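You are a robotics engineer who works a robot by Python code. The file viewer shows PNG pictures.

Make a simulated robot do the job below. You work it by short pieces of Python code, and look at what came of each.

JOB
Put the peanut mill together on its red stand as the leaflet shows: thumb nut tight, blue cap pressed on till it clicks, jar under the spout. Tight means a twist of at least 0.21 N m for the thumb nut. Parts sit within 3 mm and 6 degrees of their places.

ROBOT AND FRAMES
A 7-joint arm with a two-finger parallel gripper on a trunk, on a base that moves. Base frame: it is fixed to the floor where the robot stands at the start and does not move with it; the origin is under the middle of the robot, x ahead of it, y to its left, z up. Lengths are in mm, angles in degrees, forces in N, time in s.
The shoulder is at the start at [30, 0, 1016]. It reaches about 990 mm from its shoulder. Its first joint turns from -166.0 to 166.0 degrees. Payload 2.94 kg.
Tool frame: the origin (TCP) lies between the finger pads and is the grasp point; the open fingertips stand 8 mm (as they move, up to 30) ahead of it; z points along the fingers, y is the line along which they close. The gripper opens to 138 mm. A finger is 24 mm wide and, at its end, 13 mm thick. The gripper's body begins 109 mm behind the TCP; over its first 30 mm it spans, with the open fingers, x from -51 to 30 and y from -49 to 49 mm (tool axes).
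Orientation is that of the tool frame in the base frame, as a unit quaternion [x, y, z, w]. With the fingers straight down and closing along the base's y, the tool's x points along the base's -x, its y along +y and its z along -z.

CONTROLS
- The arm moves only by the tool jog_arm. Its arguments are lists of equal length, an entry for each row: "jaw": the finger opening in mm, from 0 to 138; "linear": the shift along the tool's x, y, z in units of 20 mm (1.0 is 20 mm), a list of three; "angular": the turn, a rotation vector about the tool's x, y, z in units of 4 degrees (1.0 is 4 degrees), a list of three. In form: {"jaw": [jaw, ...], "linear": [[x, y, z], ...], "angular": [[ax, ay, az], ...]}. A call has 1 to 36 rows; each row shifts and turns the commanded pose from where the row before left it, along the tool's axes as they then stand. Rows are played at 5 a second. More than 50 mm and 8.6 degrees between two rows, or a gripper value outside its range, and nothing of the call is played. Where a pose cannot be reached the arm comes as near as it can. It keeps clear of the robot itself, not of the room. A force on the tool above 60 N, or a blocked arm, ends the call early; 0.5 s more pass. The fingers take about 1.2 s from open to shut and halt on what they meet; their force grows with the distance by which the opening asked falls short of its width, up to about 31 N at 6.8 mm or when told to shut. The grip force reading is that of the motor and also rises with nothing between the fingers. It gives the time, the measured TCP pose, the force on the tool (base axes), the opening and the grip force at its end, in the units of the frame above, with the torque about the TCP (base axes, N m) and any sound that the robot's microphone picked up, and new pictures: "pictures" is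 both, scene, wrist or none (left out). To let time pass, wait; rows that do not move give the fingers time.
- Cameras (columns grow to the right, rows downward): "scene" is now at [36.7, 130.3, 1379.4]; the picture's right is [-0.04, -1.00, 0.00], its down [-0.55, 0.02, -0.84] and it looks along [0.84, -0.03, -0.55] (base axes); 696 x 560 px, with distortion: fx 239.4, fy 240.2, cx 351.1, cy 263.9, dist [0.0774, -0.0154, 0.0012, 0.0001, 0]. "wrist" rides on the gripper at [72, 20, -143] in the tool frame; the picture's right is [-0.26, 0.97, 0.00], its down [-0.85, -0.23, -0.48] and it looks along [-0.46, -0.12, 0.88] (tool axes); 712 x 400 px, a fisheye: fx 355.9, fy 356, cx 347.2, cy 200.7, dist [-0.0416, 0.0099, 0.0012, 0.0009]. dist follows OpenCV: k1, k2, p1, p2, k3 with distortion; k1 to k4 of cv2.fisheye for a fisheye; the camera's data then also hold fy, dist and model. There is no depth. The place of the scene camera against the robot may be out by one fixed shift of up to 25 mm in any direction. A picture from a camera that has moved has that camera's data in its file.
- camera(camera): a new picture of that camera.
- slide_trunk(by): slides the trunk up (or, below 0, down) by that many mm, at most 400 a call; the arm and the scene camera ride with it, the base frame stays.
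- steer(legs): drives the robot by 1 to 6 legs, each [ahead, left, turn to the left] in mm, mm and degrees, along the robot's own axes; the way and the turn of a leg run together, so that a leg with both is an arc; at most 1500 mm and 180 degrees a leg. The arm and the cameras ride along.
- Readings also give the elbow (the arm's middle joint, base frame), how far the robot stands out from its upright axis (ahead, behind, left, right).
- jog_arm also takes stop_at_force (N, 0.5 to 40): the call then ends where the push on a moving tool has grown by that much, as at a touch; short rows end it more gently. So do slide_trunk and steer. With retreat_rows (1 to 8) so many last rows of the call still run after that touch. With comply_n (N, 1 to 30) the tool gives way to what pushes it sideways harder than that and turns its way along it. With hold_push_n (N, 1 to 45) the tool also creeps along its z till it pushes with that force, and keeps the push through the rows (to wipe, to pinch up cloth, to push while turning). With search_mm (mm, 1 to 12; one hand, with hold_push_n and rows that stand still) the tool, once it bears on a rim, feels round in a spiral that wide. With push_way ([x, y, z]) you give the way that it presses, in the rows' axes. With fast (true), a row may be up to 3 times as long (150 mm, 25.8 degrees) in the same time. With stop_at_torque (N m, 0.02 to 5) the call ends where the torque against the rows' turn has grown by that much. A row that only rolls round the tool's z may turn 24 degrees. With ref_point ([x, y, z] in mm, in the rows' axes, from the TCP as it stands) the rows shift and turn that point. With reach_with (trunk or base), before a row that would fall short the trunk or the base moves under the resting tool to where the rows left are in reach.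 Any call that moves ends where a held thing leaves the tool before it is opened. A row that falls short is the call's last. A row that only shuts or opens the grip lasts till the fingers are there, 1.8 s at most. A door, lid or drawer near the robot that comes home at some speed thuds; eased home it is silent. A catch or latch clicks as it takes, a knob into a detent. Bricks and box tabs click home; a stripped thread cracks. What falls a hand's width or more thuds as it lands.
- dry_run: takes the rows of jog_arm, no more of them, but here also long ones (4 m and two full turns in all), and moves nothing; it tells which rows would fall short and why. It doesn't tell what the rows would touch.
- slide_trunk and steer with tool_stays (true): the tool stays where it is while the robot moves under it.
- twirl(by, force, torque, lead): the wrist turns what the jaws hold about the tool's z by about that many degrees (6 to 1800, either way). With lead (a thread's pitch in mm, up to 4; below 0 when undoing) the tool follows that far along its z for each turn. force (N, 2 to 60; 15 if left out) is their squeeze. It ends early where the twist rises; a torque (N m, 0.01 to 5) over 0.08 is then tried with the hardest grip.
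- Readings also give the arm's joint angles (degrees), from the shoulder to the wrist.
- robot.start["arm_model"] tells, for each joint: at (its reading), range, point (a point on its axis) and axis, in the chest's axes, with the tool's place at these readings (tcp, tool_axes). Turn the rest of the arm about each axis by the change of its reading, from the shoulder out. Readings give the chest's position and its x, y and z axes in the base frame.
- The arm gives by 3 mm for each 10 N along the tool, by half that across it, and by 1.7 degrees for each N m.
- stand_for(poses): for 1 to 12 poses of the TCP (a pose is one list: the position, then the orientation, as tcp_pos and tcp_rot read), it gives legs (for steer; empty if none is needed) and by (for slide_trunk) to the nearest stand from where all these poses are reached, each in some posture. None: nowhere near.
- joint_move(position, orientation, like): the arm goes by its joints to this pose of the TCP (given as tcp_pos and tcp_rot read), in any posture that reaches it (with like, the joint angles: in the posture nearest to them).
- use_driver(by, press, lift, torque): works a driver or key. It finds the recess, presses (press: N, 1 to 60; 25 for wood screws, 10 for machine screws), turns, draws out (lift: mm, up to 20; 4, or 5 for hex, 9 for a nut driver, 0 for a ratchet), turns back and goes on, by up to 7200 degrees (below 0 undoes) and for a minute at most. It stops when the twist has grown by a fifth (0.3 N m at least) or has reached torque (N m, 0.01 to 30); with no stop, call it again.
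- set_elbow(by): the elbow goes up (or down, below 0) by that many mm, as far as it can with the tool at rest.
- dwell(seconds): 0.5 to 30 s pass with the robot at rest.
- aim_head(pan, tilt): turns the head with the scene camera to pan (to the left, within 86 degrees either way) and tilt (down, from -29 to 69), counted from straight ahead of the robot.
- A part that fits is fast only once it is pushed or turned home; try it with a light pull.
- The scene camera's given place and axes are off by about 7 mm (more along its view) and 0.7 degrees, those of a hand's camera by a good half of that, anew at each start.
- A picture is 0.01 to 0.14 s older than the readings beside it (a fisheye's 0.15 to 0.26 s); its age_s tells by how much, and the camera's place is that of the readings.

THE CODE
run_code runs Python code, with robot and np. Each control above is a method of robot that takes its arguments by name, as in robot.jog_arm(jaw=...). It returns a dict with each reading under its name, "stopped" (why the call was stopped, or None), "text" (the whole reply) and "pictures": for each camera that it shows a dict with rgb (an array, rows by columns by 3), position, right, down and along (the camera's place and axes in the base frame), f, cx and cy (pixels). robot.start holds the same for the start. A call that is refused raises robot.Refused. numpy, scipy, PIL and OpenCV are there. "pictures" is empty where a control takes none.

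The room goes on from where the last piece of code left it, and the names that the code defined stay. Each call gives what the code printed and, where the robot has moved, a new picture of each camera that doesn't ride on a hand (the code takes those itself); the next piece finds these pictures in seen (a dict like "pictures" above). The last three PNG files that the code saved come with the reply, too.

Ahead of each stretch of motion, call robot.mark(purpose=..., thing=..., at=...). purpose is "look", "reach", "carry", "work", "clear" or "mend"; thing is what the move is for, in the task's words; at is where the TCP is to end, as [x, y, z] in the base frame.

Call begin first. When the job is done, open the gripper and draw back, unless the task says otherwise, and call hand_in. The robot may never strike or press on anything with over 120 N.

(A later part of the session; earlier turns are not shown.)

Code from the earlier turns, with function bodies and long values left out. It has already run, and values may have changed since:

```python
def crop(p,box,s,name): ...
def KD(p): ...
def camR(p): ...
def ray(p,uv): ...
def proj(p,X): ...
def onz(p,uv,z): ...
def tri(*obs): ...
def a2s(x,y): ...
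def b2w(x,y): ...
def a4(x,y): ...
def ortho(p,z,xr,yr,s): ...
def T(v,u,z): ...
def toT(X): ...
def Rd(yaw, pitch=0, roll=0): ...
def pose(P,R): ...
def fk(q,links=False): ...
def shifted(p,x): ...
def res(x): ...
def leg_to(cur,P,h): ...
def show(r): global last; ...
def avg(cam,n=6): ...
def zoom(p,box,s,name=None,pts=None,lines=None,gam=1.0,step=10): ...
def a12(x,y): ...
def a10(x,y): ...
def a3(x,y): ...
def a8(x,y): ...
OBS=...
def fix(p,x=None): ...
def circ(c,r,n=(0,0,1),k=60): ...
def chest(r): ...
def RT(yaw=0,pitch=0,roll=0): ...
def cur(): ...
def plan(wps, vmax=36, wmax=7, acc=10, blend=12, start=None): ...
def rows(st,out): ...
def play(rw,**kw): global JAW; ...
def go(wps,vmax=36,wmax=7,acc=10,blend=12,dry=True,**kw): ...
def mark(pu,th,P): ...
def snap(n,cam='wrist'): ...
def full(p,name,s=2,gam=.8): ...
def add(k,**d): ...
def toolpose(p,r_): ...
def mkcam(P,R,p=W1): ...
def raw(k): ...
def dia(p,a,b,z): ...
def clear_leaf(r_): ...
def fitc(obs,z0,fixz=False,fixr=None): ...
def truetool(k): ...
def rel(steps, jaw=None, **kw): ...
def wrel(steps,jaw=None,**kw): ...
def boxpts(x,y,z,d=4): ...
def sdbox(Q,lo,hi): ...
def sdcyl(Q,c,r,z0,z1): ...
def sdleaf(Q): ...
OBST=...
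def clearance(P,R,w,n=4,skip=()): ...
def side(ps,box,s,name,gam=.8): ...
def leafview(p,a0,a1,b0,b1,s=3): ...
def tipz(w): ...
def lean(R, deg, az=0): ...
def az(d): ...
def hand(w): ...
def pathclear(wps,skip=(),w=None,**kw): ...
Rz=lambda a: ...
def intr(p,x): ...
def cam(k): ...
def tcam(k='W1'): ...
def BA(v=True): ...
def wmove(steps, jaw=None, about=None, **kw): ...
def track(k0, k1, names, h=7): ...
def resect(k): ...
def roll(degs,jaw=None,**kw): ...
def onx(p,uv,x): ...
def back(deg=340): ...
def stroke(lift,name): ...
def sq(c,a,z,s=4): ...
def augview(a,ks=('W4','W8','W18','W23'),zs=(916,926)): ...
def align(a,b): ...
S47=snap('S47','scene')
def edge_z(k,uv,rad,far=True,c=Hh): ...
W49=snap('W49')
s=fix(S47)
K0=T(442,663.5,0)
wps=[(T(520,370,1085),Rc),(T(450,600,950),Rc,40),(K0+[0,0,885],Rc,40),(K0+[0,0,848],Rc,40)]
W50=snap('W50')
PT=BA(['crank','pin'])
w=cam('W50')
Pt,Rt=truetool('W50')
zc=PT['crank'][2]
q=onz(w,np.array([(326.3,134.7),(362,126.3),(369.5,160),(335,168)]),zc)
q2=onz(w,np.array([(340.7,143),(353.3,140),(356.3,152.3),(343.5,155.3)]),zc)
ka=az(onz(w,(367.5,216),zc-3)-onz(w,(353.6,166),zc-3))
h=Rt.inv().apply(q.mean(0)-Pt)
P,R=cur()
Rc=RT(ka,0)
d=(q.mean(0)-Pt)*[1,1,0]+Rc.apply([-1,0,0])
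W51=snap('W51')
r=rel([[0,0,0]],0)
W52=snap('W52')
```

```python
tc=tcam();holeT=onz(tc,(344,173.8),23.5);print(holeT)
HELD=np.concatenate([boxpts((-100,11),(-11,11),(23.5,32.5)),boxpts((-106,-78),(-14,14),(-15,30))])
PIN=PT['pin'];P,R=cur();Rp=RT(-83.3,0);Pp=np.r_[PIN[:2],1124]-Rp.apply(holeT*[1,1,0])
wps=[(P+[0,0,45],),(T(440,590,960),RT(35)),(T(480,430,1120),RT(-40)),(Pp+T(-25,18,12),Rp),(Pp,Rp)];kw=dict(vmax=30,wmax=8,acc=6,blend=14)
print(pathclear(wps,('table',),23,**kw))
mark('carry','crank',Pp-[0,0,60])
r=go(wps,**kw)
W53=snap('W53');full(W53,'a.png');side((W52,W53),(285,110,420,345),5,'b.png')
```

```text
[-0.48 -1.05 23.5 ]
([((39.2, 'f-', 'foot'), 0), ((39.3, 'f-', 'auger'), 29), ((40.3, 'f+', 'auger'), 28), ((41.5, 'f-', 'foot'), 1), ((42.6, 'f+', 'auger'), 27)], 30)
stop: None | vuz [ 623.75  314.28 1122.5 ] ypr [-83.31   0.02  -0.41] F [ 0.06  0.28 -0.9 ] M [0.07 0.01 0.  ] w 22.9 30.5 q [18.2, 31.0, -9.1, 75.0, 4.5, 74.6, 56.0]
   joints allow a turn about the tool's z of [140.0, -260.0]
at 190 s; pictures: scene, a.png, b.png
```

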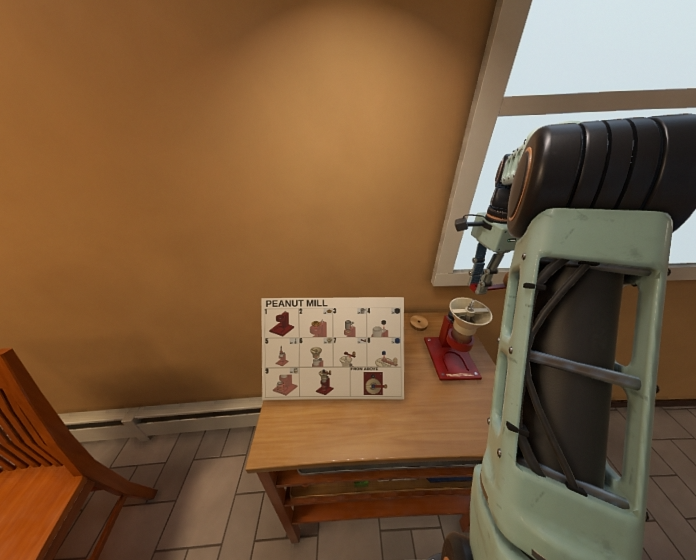

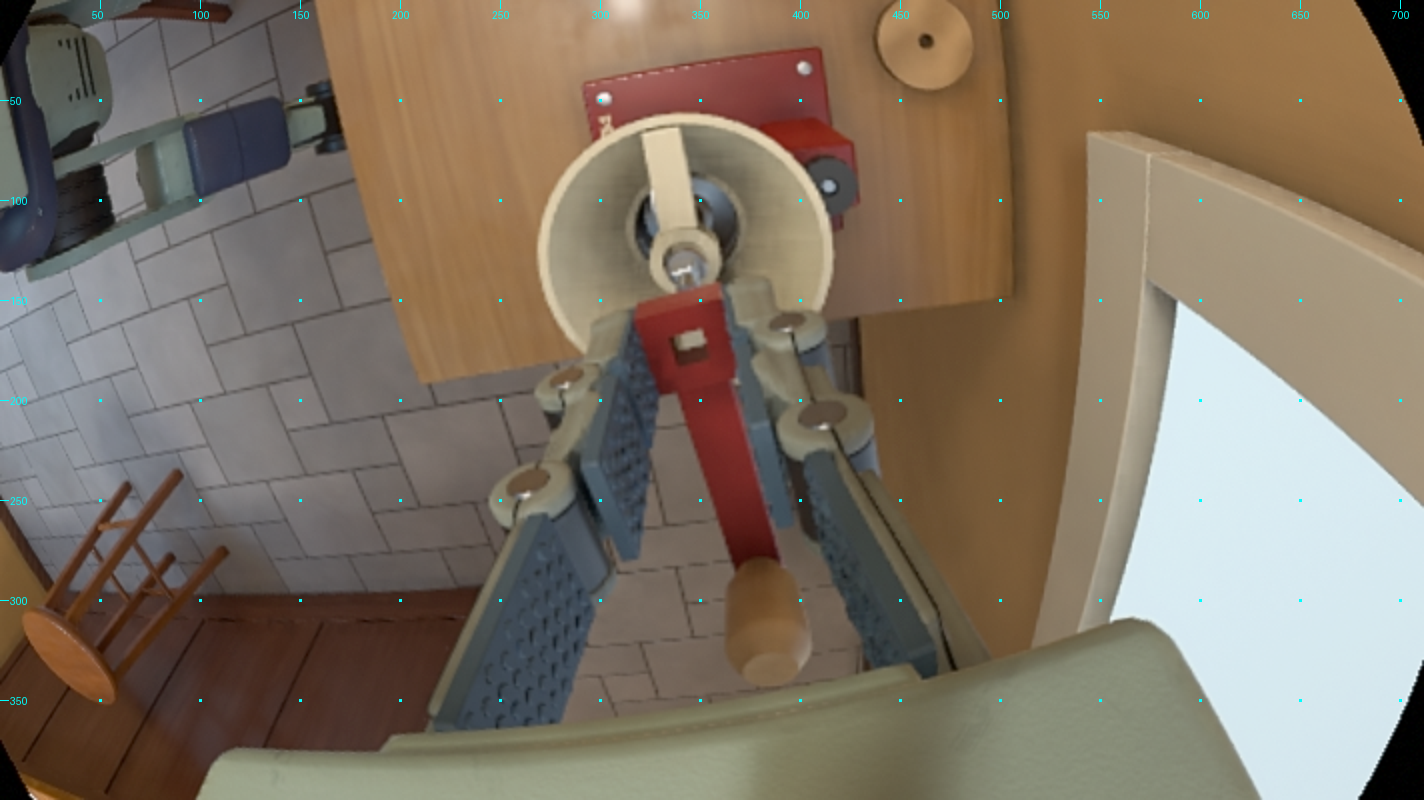

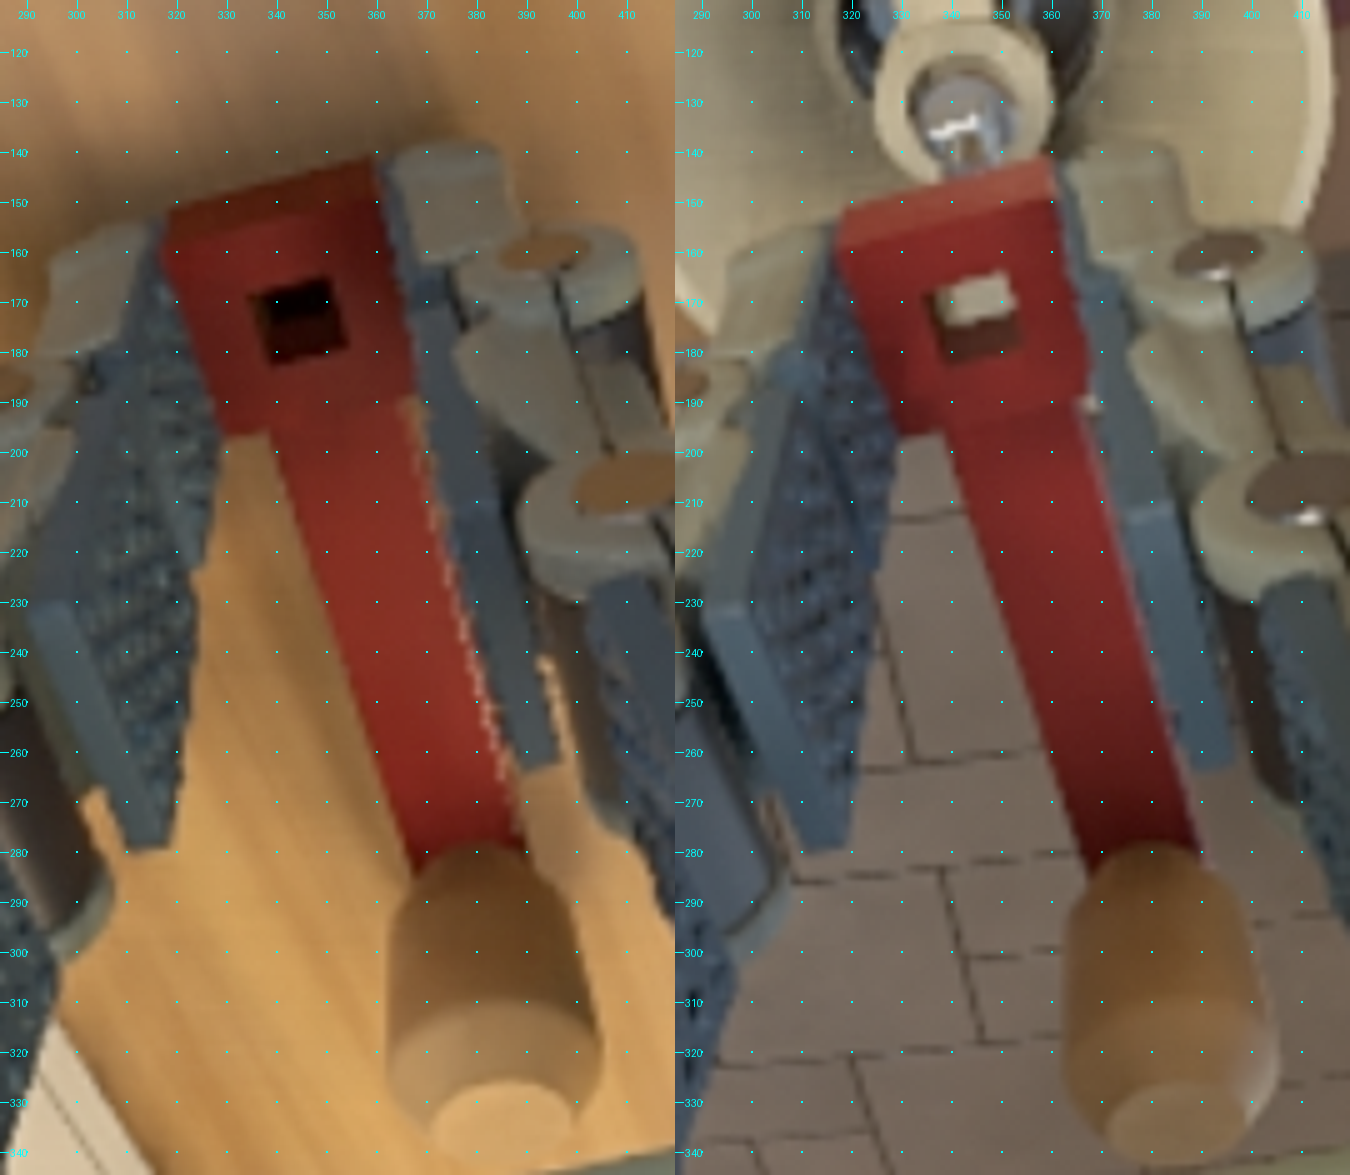

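```python
add('W53',sFL=b2w(604,99),sBL=b2w(804.5,68.5),casing=b2w(1088,135),tFR=b2w(420,383),hub2=(342.3,130.7),studtop=b2w(829,186));add('W49',hub2=(345.2,142))
PT=BA(['pin','hub2','studtop'])
w=cam('W53');Pt,Rt=truetool('W53');PIN=PT['pin']
print(toT(Pt),Rt.inv().apply(PIN-Pt),toT(onz(w,(342.8,134.5),1031.5)))
zoom(W53,(315,108,375,158),18,'a.png',gam=.9,lines=[proj(w,circ(PIN,3)),proj(w,sq(PIN,7,1043,3.5)),proj(w,circ(np.r_[PIN[:2],1031.5],7.5))])
q=[(316.7,159),(360.5,149),(368.8,187.8),(329,197.2)]
for z in(21,23.5,26):
    X=onz(tcam(),np.array(q),z);print(z,np.linalg.norm(X-np.roll(X,1,0),axis=1),X.mean(0),onz(tcam(),(344,173.8),z))
```

```text
{'S': array([ 4.1 , 13.72,  1.5 , -0.05, -0.58, -0.02]), 'W': array([ 1.01,  1.54, -4.15, -0.36,  0.27,  0.18])} {'W': array([ 0.,  0.,  0., -0.]), 'S': array([-0.,  0., -0., -0.])} 198.0 cam in tool [  74.03   19.94 -147.19]
pin [ 620.73  313.79 1052.93] {'W49': 0.0, 'S43': 0.1, 'W48': 0.0}
hub2 [ 619.98  313.09 1020.88] {'W53': 0.2, 'W49': 0.1}
studtop [689.42 314.68 931.42] {'S1': 0.1, 'S0': 0.5, 'W3': 0.3, 'W2': 0.6, 'W12': 0.1, 'W15': 0.4, 'W20': 0.1, 'W53': 0.1}
[ 623.44  314.14 1122.24] [-0.04 -2.21 69.33] [ 620.67  313.52 1031.5 ]
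21 [22.86 22.88 22.39 21.92] [ 0.76 -0.92 21.  ] [ 0.67 -0.8  21.  ]
23.5 [23.2  23.22 22.72 22.25] [-0.33 -1.23 23.5 ] [-0.42 -1.11 23.5 ]
26 [23.54 23.56 23.06 22.57] [-1.42 -1.54 26.  ] [-1.52 -1.42 26.  ]
at 190 s; pictures: a.png
```

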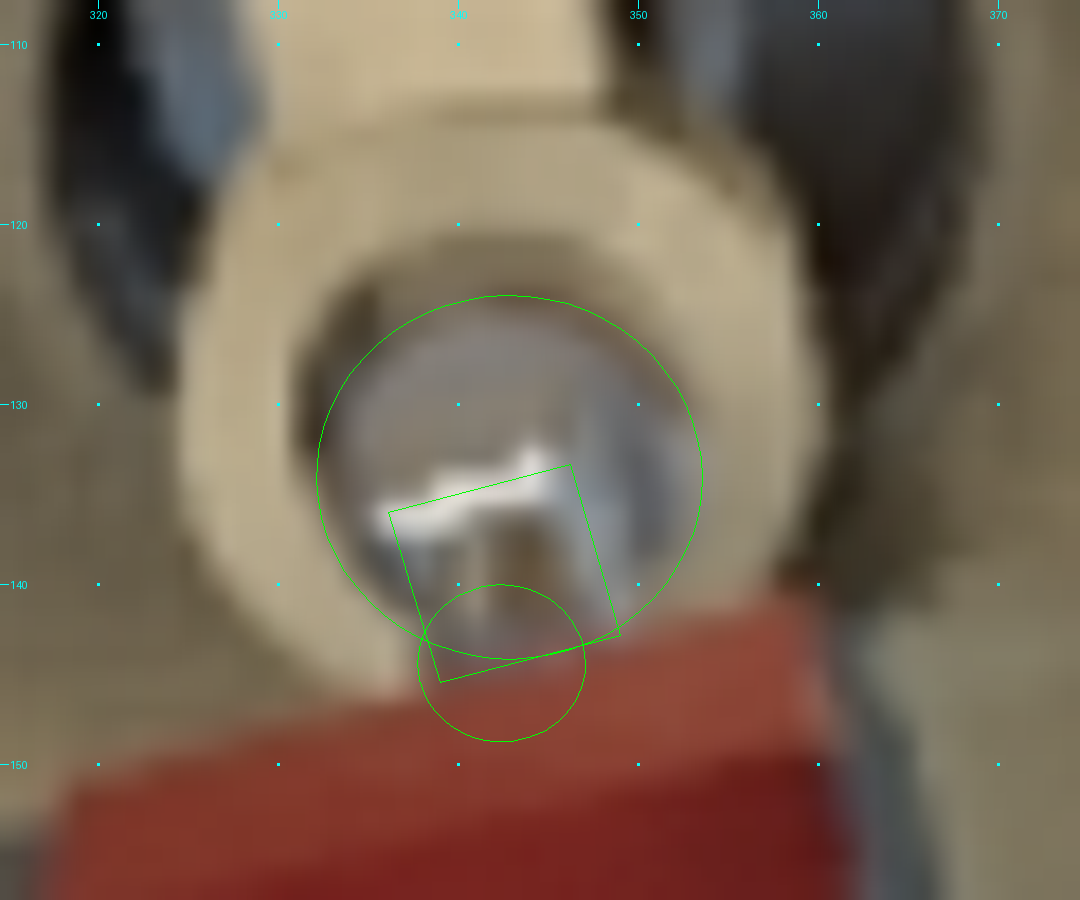

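```python
P,R=cur()
r=go([(P+T(-1.5,0,-14),RT(-83.3,0)),(P+T(-1.5,0,-31),)],vmax=11,acc=5,blend=3,wmax=2)
W54=snap('W54');add('W54',**track('W53','W54',['sFL','sBL','casing','tFR','studtop']));resect('W54')
Pt,Rt=truetool('W54');hb=Pt+Rt.apply([-.3,-1.1,32.5]);print(toT(hb),toT(PIN-hb))
w=cam('W54');zoom(W54,(250,20,450,210),6,'a.png',gam=.9,lines=[proj(w,circ(PT['hub2'],13)),proj(w,circ(PT['hub2']-[0,0,1.3],55.2))])
```

```text
stop: None | vuz [ 622.9   315.03 1092.7 ] ypr [-83.32   0.22   0.14] F [ 0.    0.72 -0.9 ] M [ 0.03 -0.01  0.01] w 22.9 30.7 q [18.1, 31.6, -9.1, 79.1, 5.0, 69.6, 55.7]
   joints allow a turn about the tool's z of [150.0, -260.0]
W54 ['sFL', 'sBL', 'studtop', 'tFR', 'casing'] 3.44 tool [ 622.61  314.73 1093.8 ]
[ 621.59  314.2  1061.3 ] [-0.86 -0.41 -8.37]
at 192 s; pictures: scene, a.png
```

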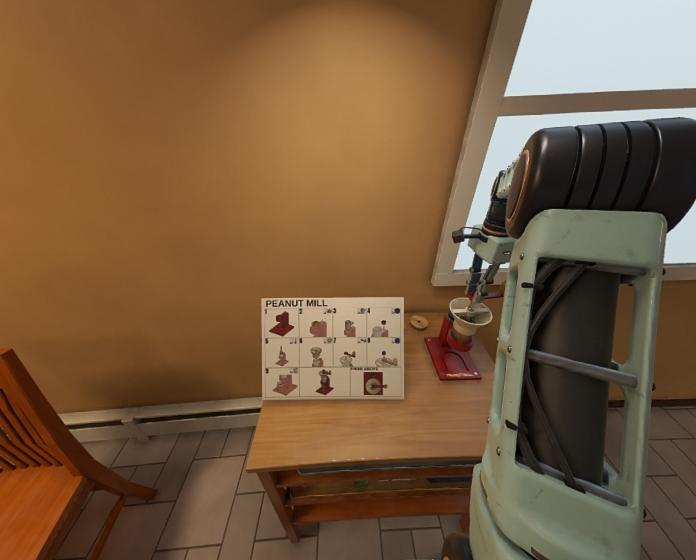

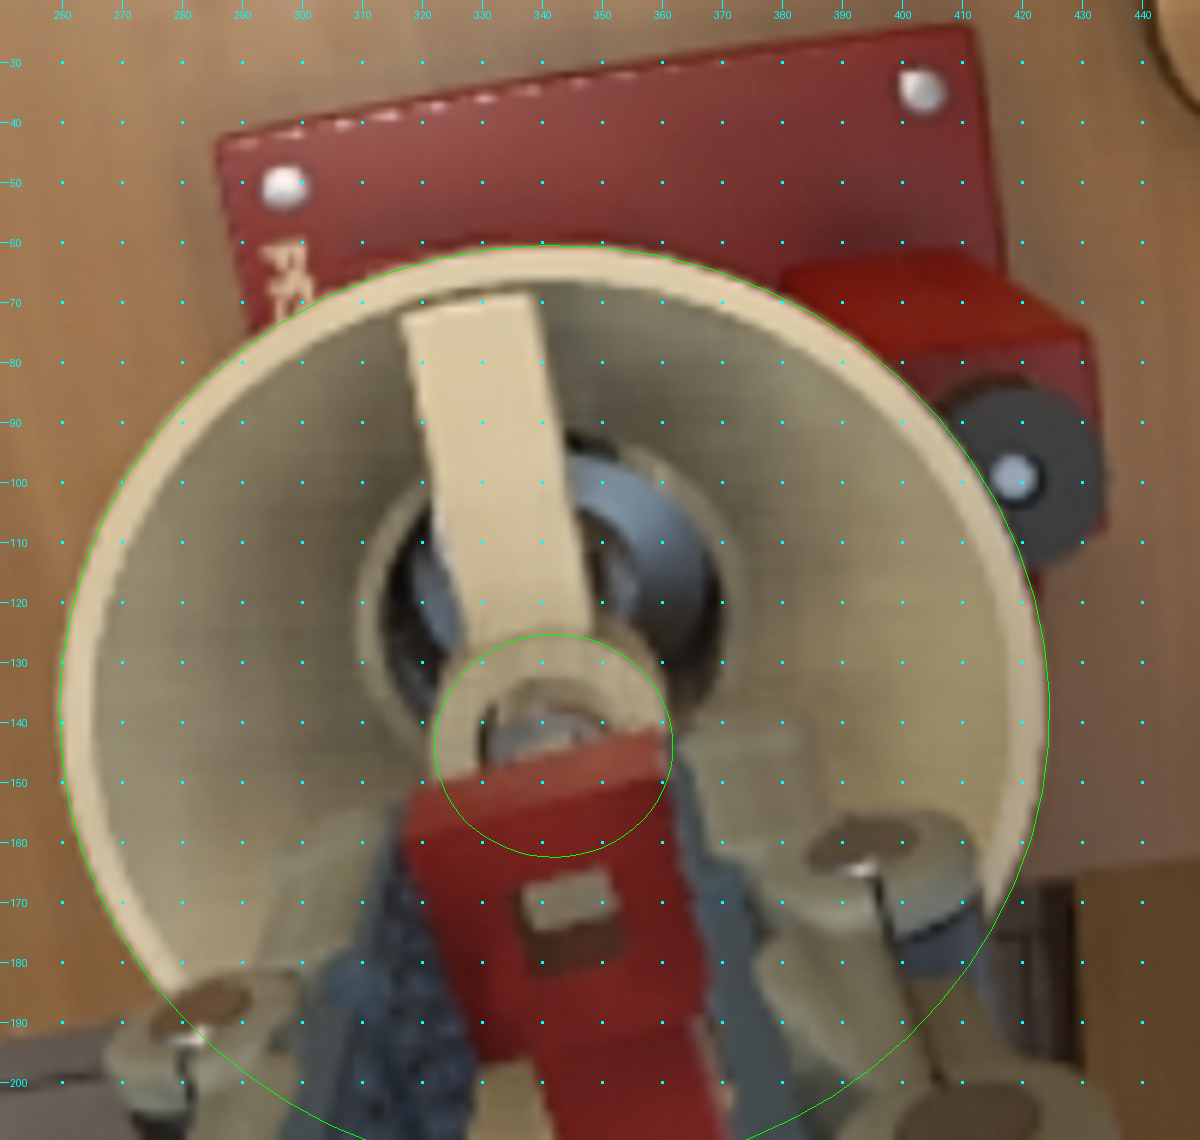

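```python
r=wmove([(-1.1,-.3,-1.5)]+[(0,0,-2)]*18,stop_at_force=2.5)
W55=snap('W55');side((W53,W55),(285,110,420,345),5,'b.png')
```

```text
stop: stopped in row 18: the force on the tool changed by as much as was asked; the commanded pose now lies on the row's line, as far along as the tool got | vuz [ 621.34  313.4  1062.2 ] ypr [-83.32   0.22   0.14] F [ 0.94 -0.7   0.  ] M [ 0.07  0.02 -0.01] w 22.9 30.9 q [18.1, 33.0, -9.0, 82.1, 5.3, 65.2, 55.3]
   joints allow a turn about the tool's z of [150.0, -270.0]
   stopped in row 18 the force on the tool changed by as much as was asked; the commanded pose now lies on the row's line, as far along as the tool got
at 196 s; pictures: scene, b.png
```

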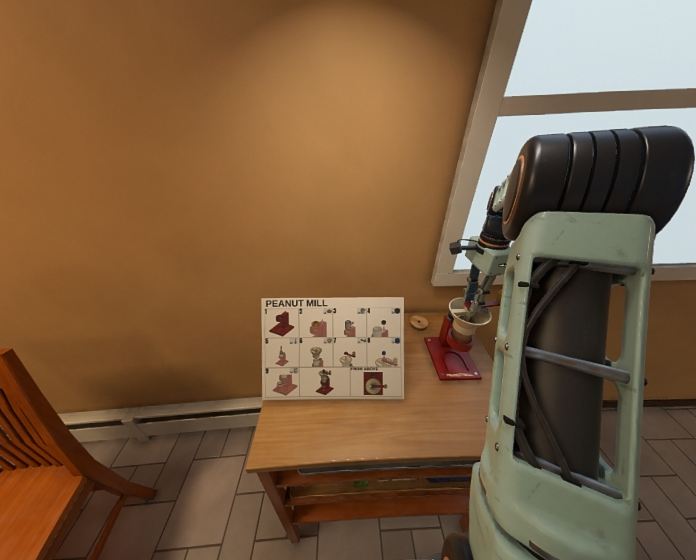

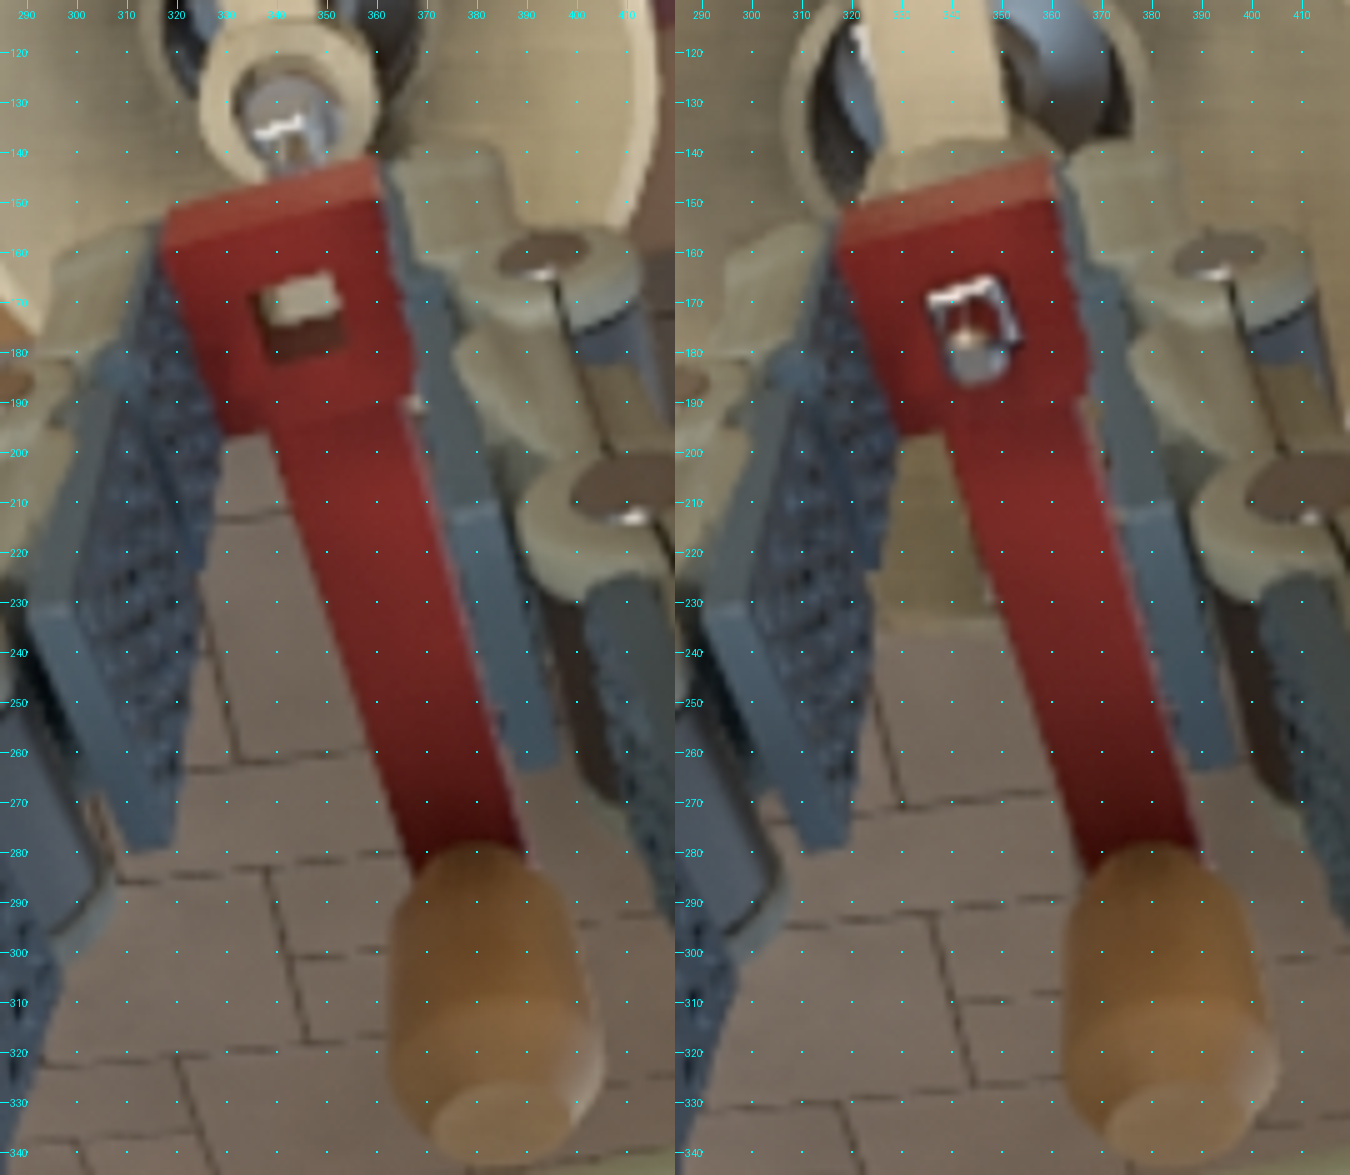

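```python
mark('work','crank',cur()[0])
r=wmove([(0,0,0,-2.5),(0,0,0,-4),(0,0,0,-3),(0,0,0,-1.5)],about=[-.3,-1,25])
W56=snap('W56');side((W55,W56),(325,155,365,195),18,'b.png',.7)
```

```text
stop: None | vuz [ 621.11  313.37 1062.2 ] ypr [-94.04  -0.     0.  ] F [0.03 0.14 0.6 ] M [ 0.04 -0.    0.04] w 22.9 30.7 q [16.7, 33.2, -11.3, 81.9, 6.8, 65.6, 64.9]
   joints allow a turn about the tool's z of [140.0, -280.0]
at 197 s; pictures: scene, b.png
```

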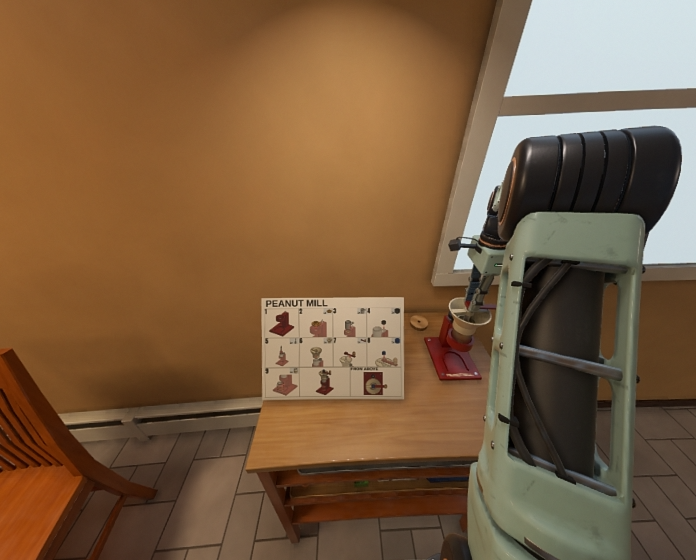

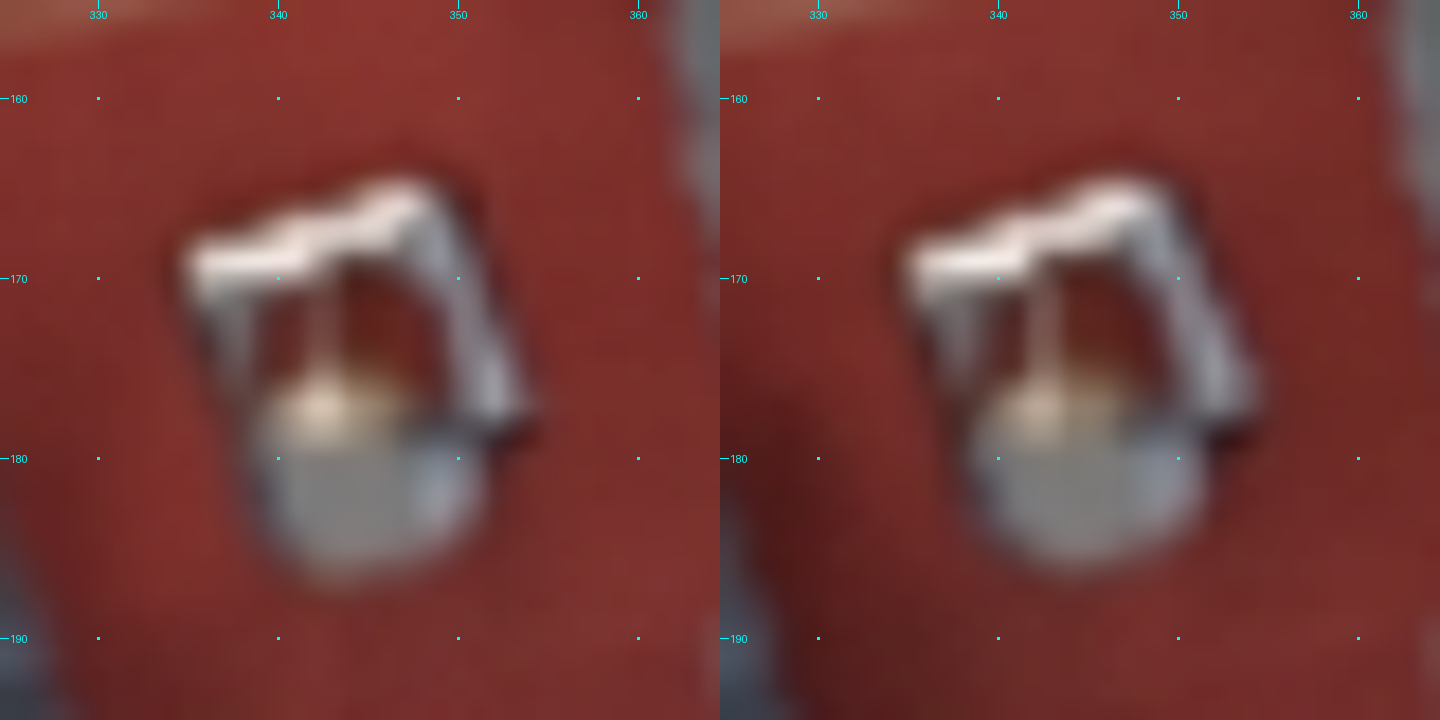

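```python
r=wmove([(0,0,0,2.6),(0,0,0,2.2)],about=[-.3,-1,25])
W57=snap('W57')
HELD=None;mark('clear','crank',cur()[0]+[0,0,45])
r=rel([[0,0,0]],34)
W58=snap('W58');side((W57,W58),(285,110,420,345),5,'c.png')
OBST['crank']=lambda Q:np.minimum(sdbox(Q,(608,215,1030),(633,326,1042)),sdcyl(Q,(621,222),15,1030,1082))
P,R=cur();CP=np.r_[PT['cap'][:2],0]
wps=[(P+[0,0,42],),(T(735,425,1060),),(CP+[0,0,910],),(CP+[0,0,846],)];print(pathclear(wps))
mark('reach','blue cap',CP+[0,0,812])
r=go(wps)
W59=snap('W59');full(W59,'a.png');zoom(W59,(300,110,390,190),11,'b.png',gam=.7)
```

```text
stop: None | vuz [ 621.11  313.37 1062.1 ] ypr [-89.53   0.16   0.3 ] F [0.45 0.41 0.1 ] M [ 0.04  0.04 -0.02] w 22.9 30.8 q [17.2, 32.9, -10.4, 82.3, 6.2, 65.1, 60.7]
   joints allow a turn about the tool's z of [140.0, -270.0]
stop: None | vuz [ 621.06  313.45 1062.1 ] ypr [-89.37   0.01   0.26] F [-0.33  0.5   0.  ] M [ 0.01 -0.01  0.01] w 33.9 0.0 q [17.3, 33.0, -10.4, 82.2, 6.3, 65.2, 60.7]
   mean force [0.38, 0.33, -0.13]
   joints allow a turn about the tool's z of [140.0, -270.0]
([((3.7, 'f-', 'crank'), 0), ((7.8, 'f-', 'auger'), 1), ((11.3, 'f-', 'auger'), 3), ((15.6, 'f-', 'auger'), 2), ((29.3, 'f-', 'hopper'), 4)], 16)
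stop: None | vuz [759.44 459.49 846.1 ] ypr [-89.53   0.01   0.26] F [-0.31 -0.08 -0.6 ] M [ 0.01 -0.02  0.01] w 33.9 0.0 q [3.5, 65.5, -7.8, 58.9, 8.6, 55.9, 77.8]
   joints allow a turn about the tool's z of [110.0, -280.0]
at 202 s; pictures: scene, c.png, a.png, b.png
```

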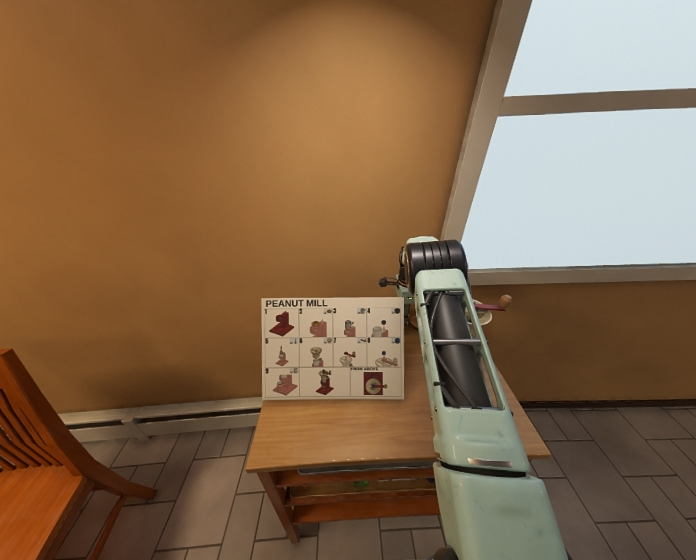

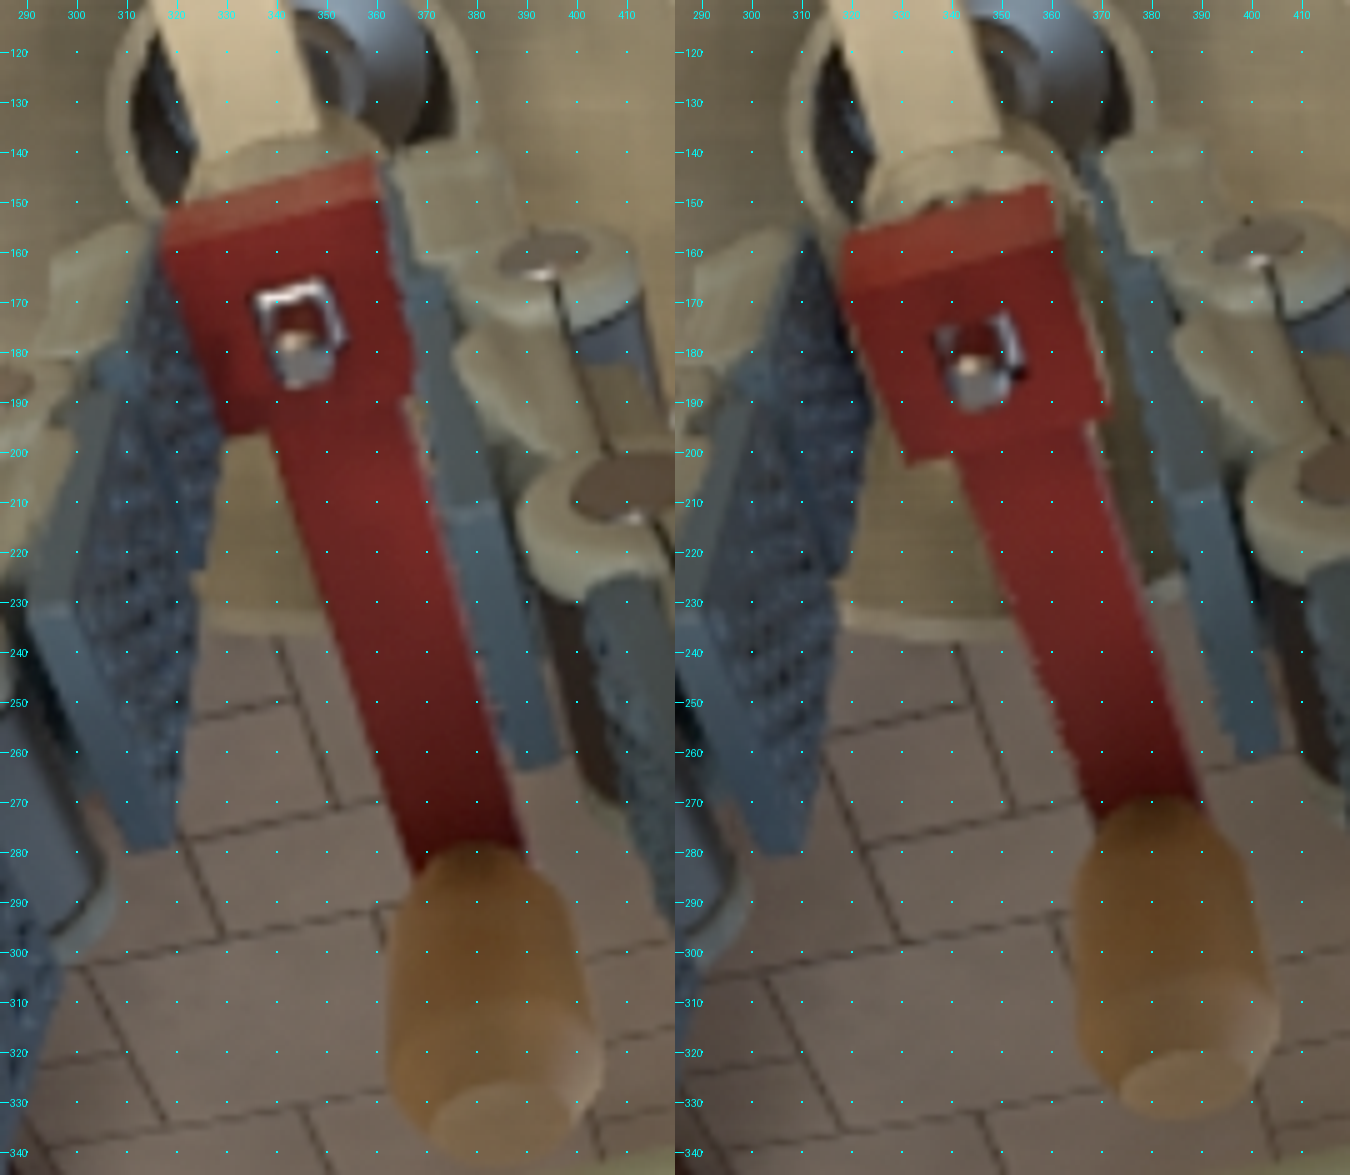

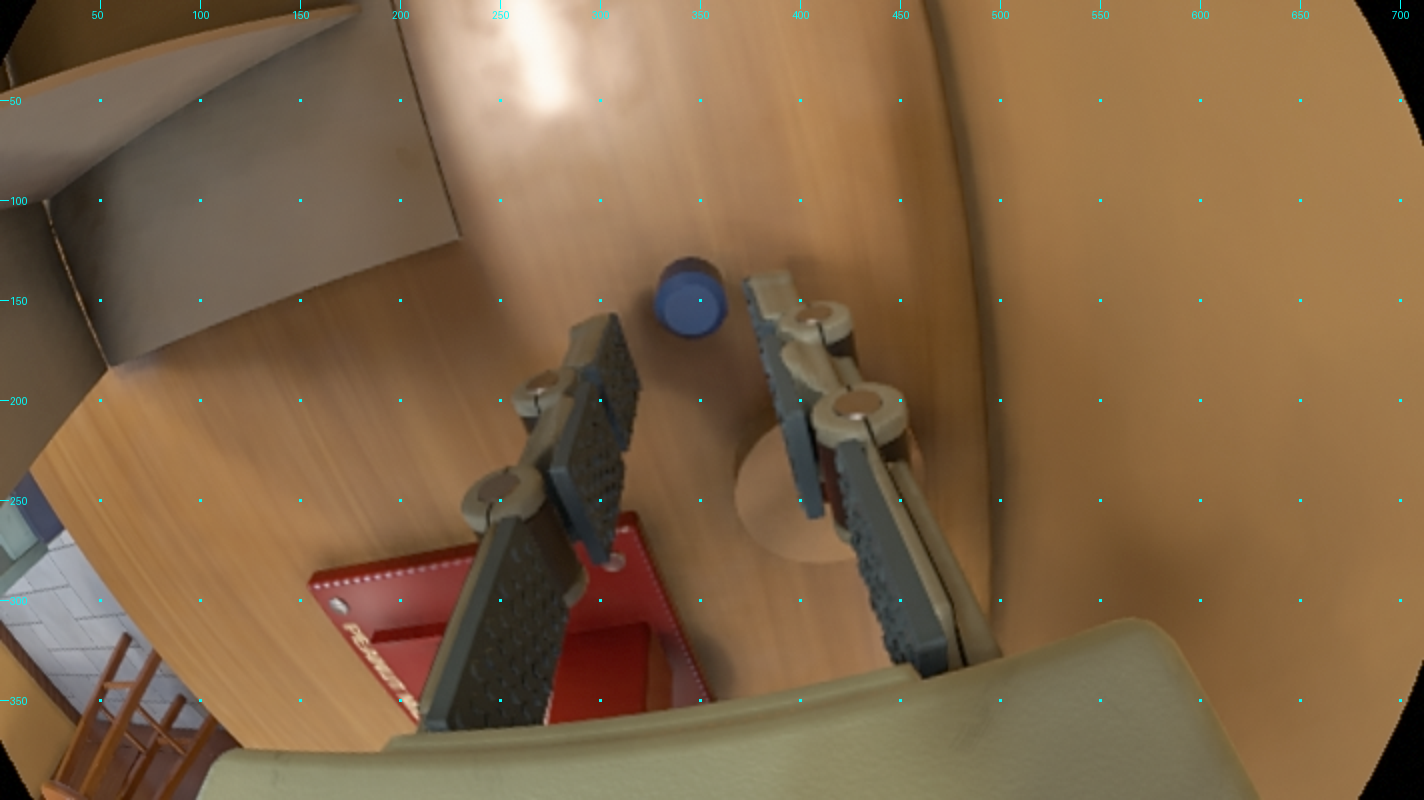

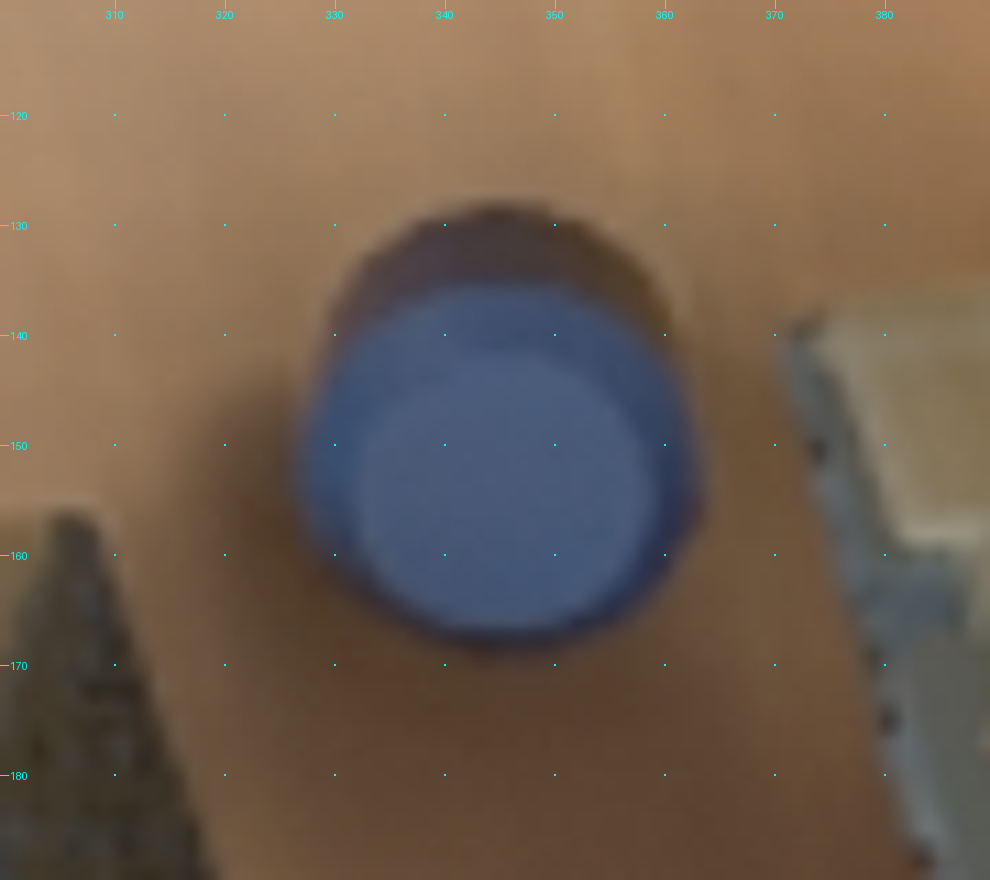

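```python
add('W59',cap=(345.6,154.2),sFL=b2w(339.5,605),lBR=b2w(110,367))
PT=BA(['cap'])
w=cam('W59');Pt,Rt=truetool('W59')
c1,_=fitc([(w,[(326.8,152),(363.8,152),(345,135),(345.5,169),(332,140),(358.5,140)])],791,True)
c2,_=fitc([(w,[(329.5,138),(335,131.5),(345,128),(355,131),(360.5,138)])],779,True,10.7)
c3=onz(w,(345.6,154.2),795);print(toT(c3),toT(Pt))
d=((c1+c2+c3)/3-Pt)*[1,1,0];print(toT(d));P,R=cur()
r=go([(P+d+[0,0,-14],RT(-89.4),32),(P+d+[0,0,-32],None,32)],vmax=11,acc=5,blend=3,wmax=2)
W60=snap('W60');zoom(W60,(295,125,395,215),9,'b.png',gam=.7)
```

```text
{'S': array([ 3.85, 14.19,  1.38, -0.03, -0.56, -0.03]), 'W': array([ 1.14,  1.41, -4.3 , -0.38,  0.24,  0.16])} {'W': array([ 0.,  0.,  0., -0.]), 'S': array([-0.,  0., -0., -0.])} 222.8 cam in tool [  74.18   20.11 -147.25]
cap [760.01 458.26 792.44] {'S1': 0.1, 'S0': 0.1, 'W3': 0.7, 'W4': 0.6, 'W5': 0.7, 'W7': 0.8, 'W18': 0.4, 'W23': 0.2, 'W38': 0.5, 'W41': 0.6, 'W43': 1.3, 'W59': 0.5}
circle [759.85 458.75 791.  ] dia 22.43 rms 0.05
circle [760.04 459.81 779.  ] dia 21.4 rms 0.07
[760.09 458.98 795.  ] [760.11 459.4  846.49]
[-0.12 -0.22  0.  ]
stop: None | vuz [759.25 459.24 814.3 ] ypr [-89.53   0.01   0.26] F [-0.41  0.45 -0.3 ] M [-0.02  0.02 -0.01] w 33.9 0.1 q [3.8, 68.7, -7.7, 58.0, 8.9, 53.6, 77.6]
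   joints allow a turn about the tool's z of [110.0, -280.0]
at 203 s; pictures: scene, b.png
```

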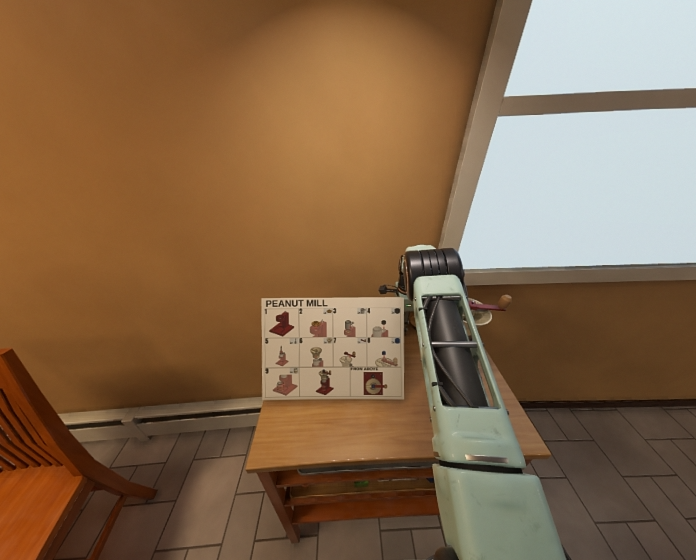

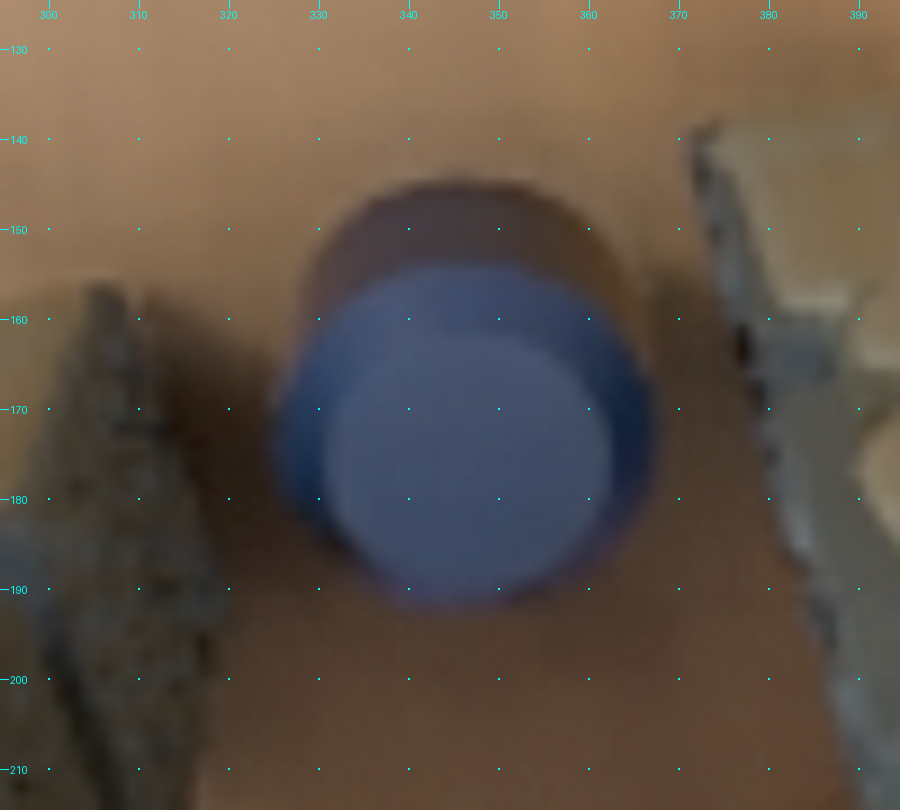

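```python
r=rel([[0,.3,1.5],[0,0,0]],[28,0])
W61=snap('W61');assert 19<r['grip_width']<24
P,R=cur();HELD=np.concatenate([circ([0,0,z],11) for z in(18,34)]);P1=T(620.7,311.5,0)
wps=[(P+[0,0,70],),(T(735,425,1080),),(P1+T(35,35,1135),),(P1+[0,0,1128],)];kw=dict(vmax=30,acc=7,blend=12);print(pathclear(wps,('table',),22,**kw))
mark('carry','blue cap',P1+[0,0,1085])
r=go(wps,**kw)
W62=snap('W62');full(W62,'a.png');side((W61,W62),(305,105,385,200),9,'b.png',.8)
```

```text
stop: None | vuz [760.33 458.88 812.8 ] ypr [-89.53   0.04  -0.41] F [0.14 0.33 0.4 ] M [-0.01 -0.01  0.01] w 21.6 31.2 q [3.8, 69.5, -7.7, 56.5, 8.8, 54.8, 77.8]
   joints allow a turn about the tool's z of [110.0, -280.0]
([((31.7, 'f+', 'holder'), 0), ((31.9, 'f+', 'holder'), 1), ((38.3, 'f+', 'holder'), 2), ((38.4, 'wrist', 'wall'), 3), ((40.7, 'wrist', 'wall'), 4)], 20)
stop: None | vuz [ 618.58  310.5  1126.  ] ypr [-89.53   0.04  -0.41] F [-0.03 -1.22 -0.2 ] M [ 0.04 -0.   -0.01] w 21.6 30.6 q [17.8, 30.4, -10.6, 75.5, 5.4, 74.8, 61.0]
   joints allow a turn about the tool's z of [140.0, -270.0]
at 208 s; pictures: scene, a.png, b.png
```

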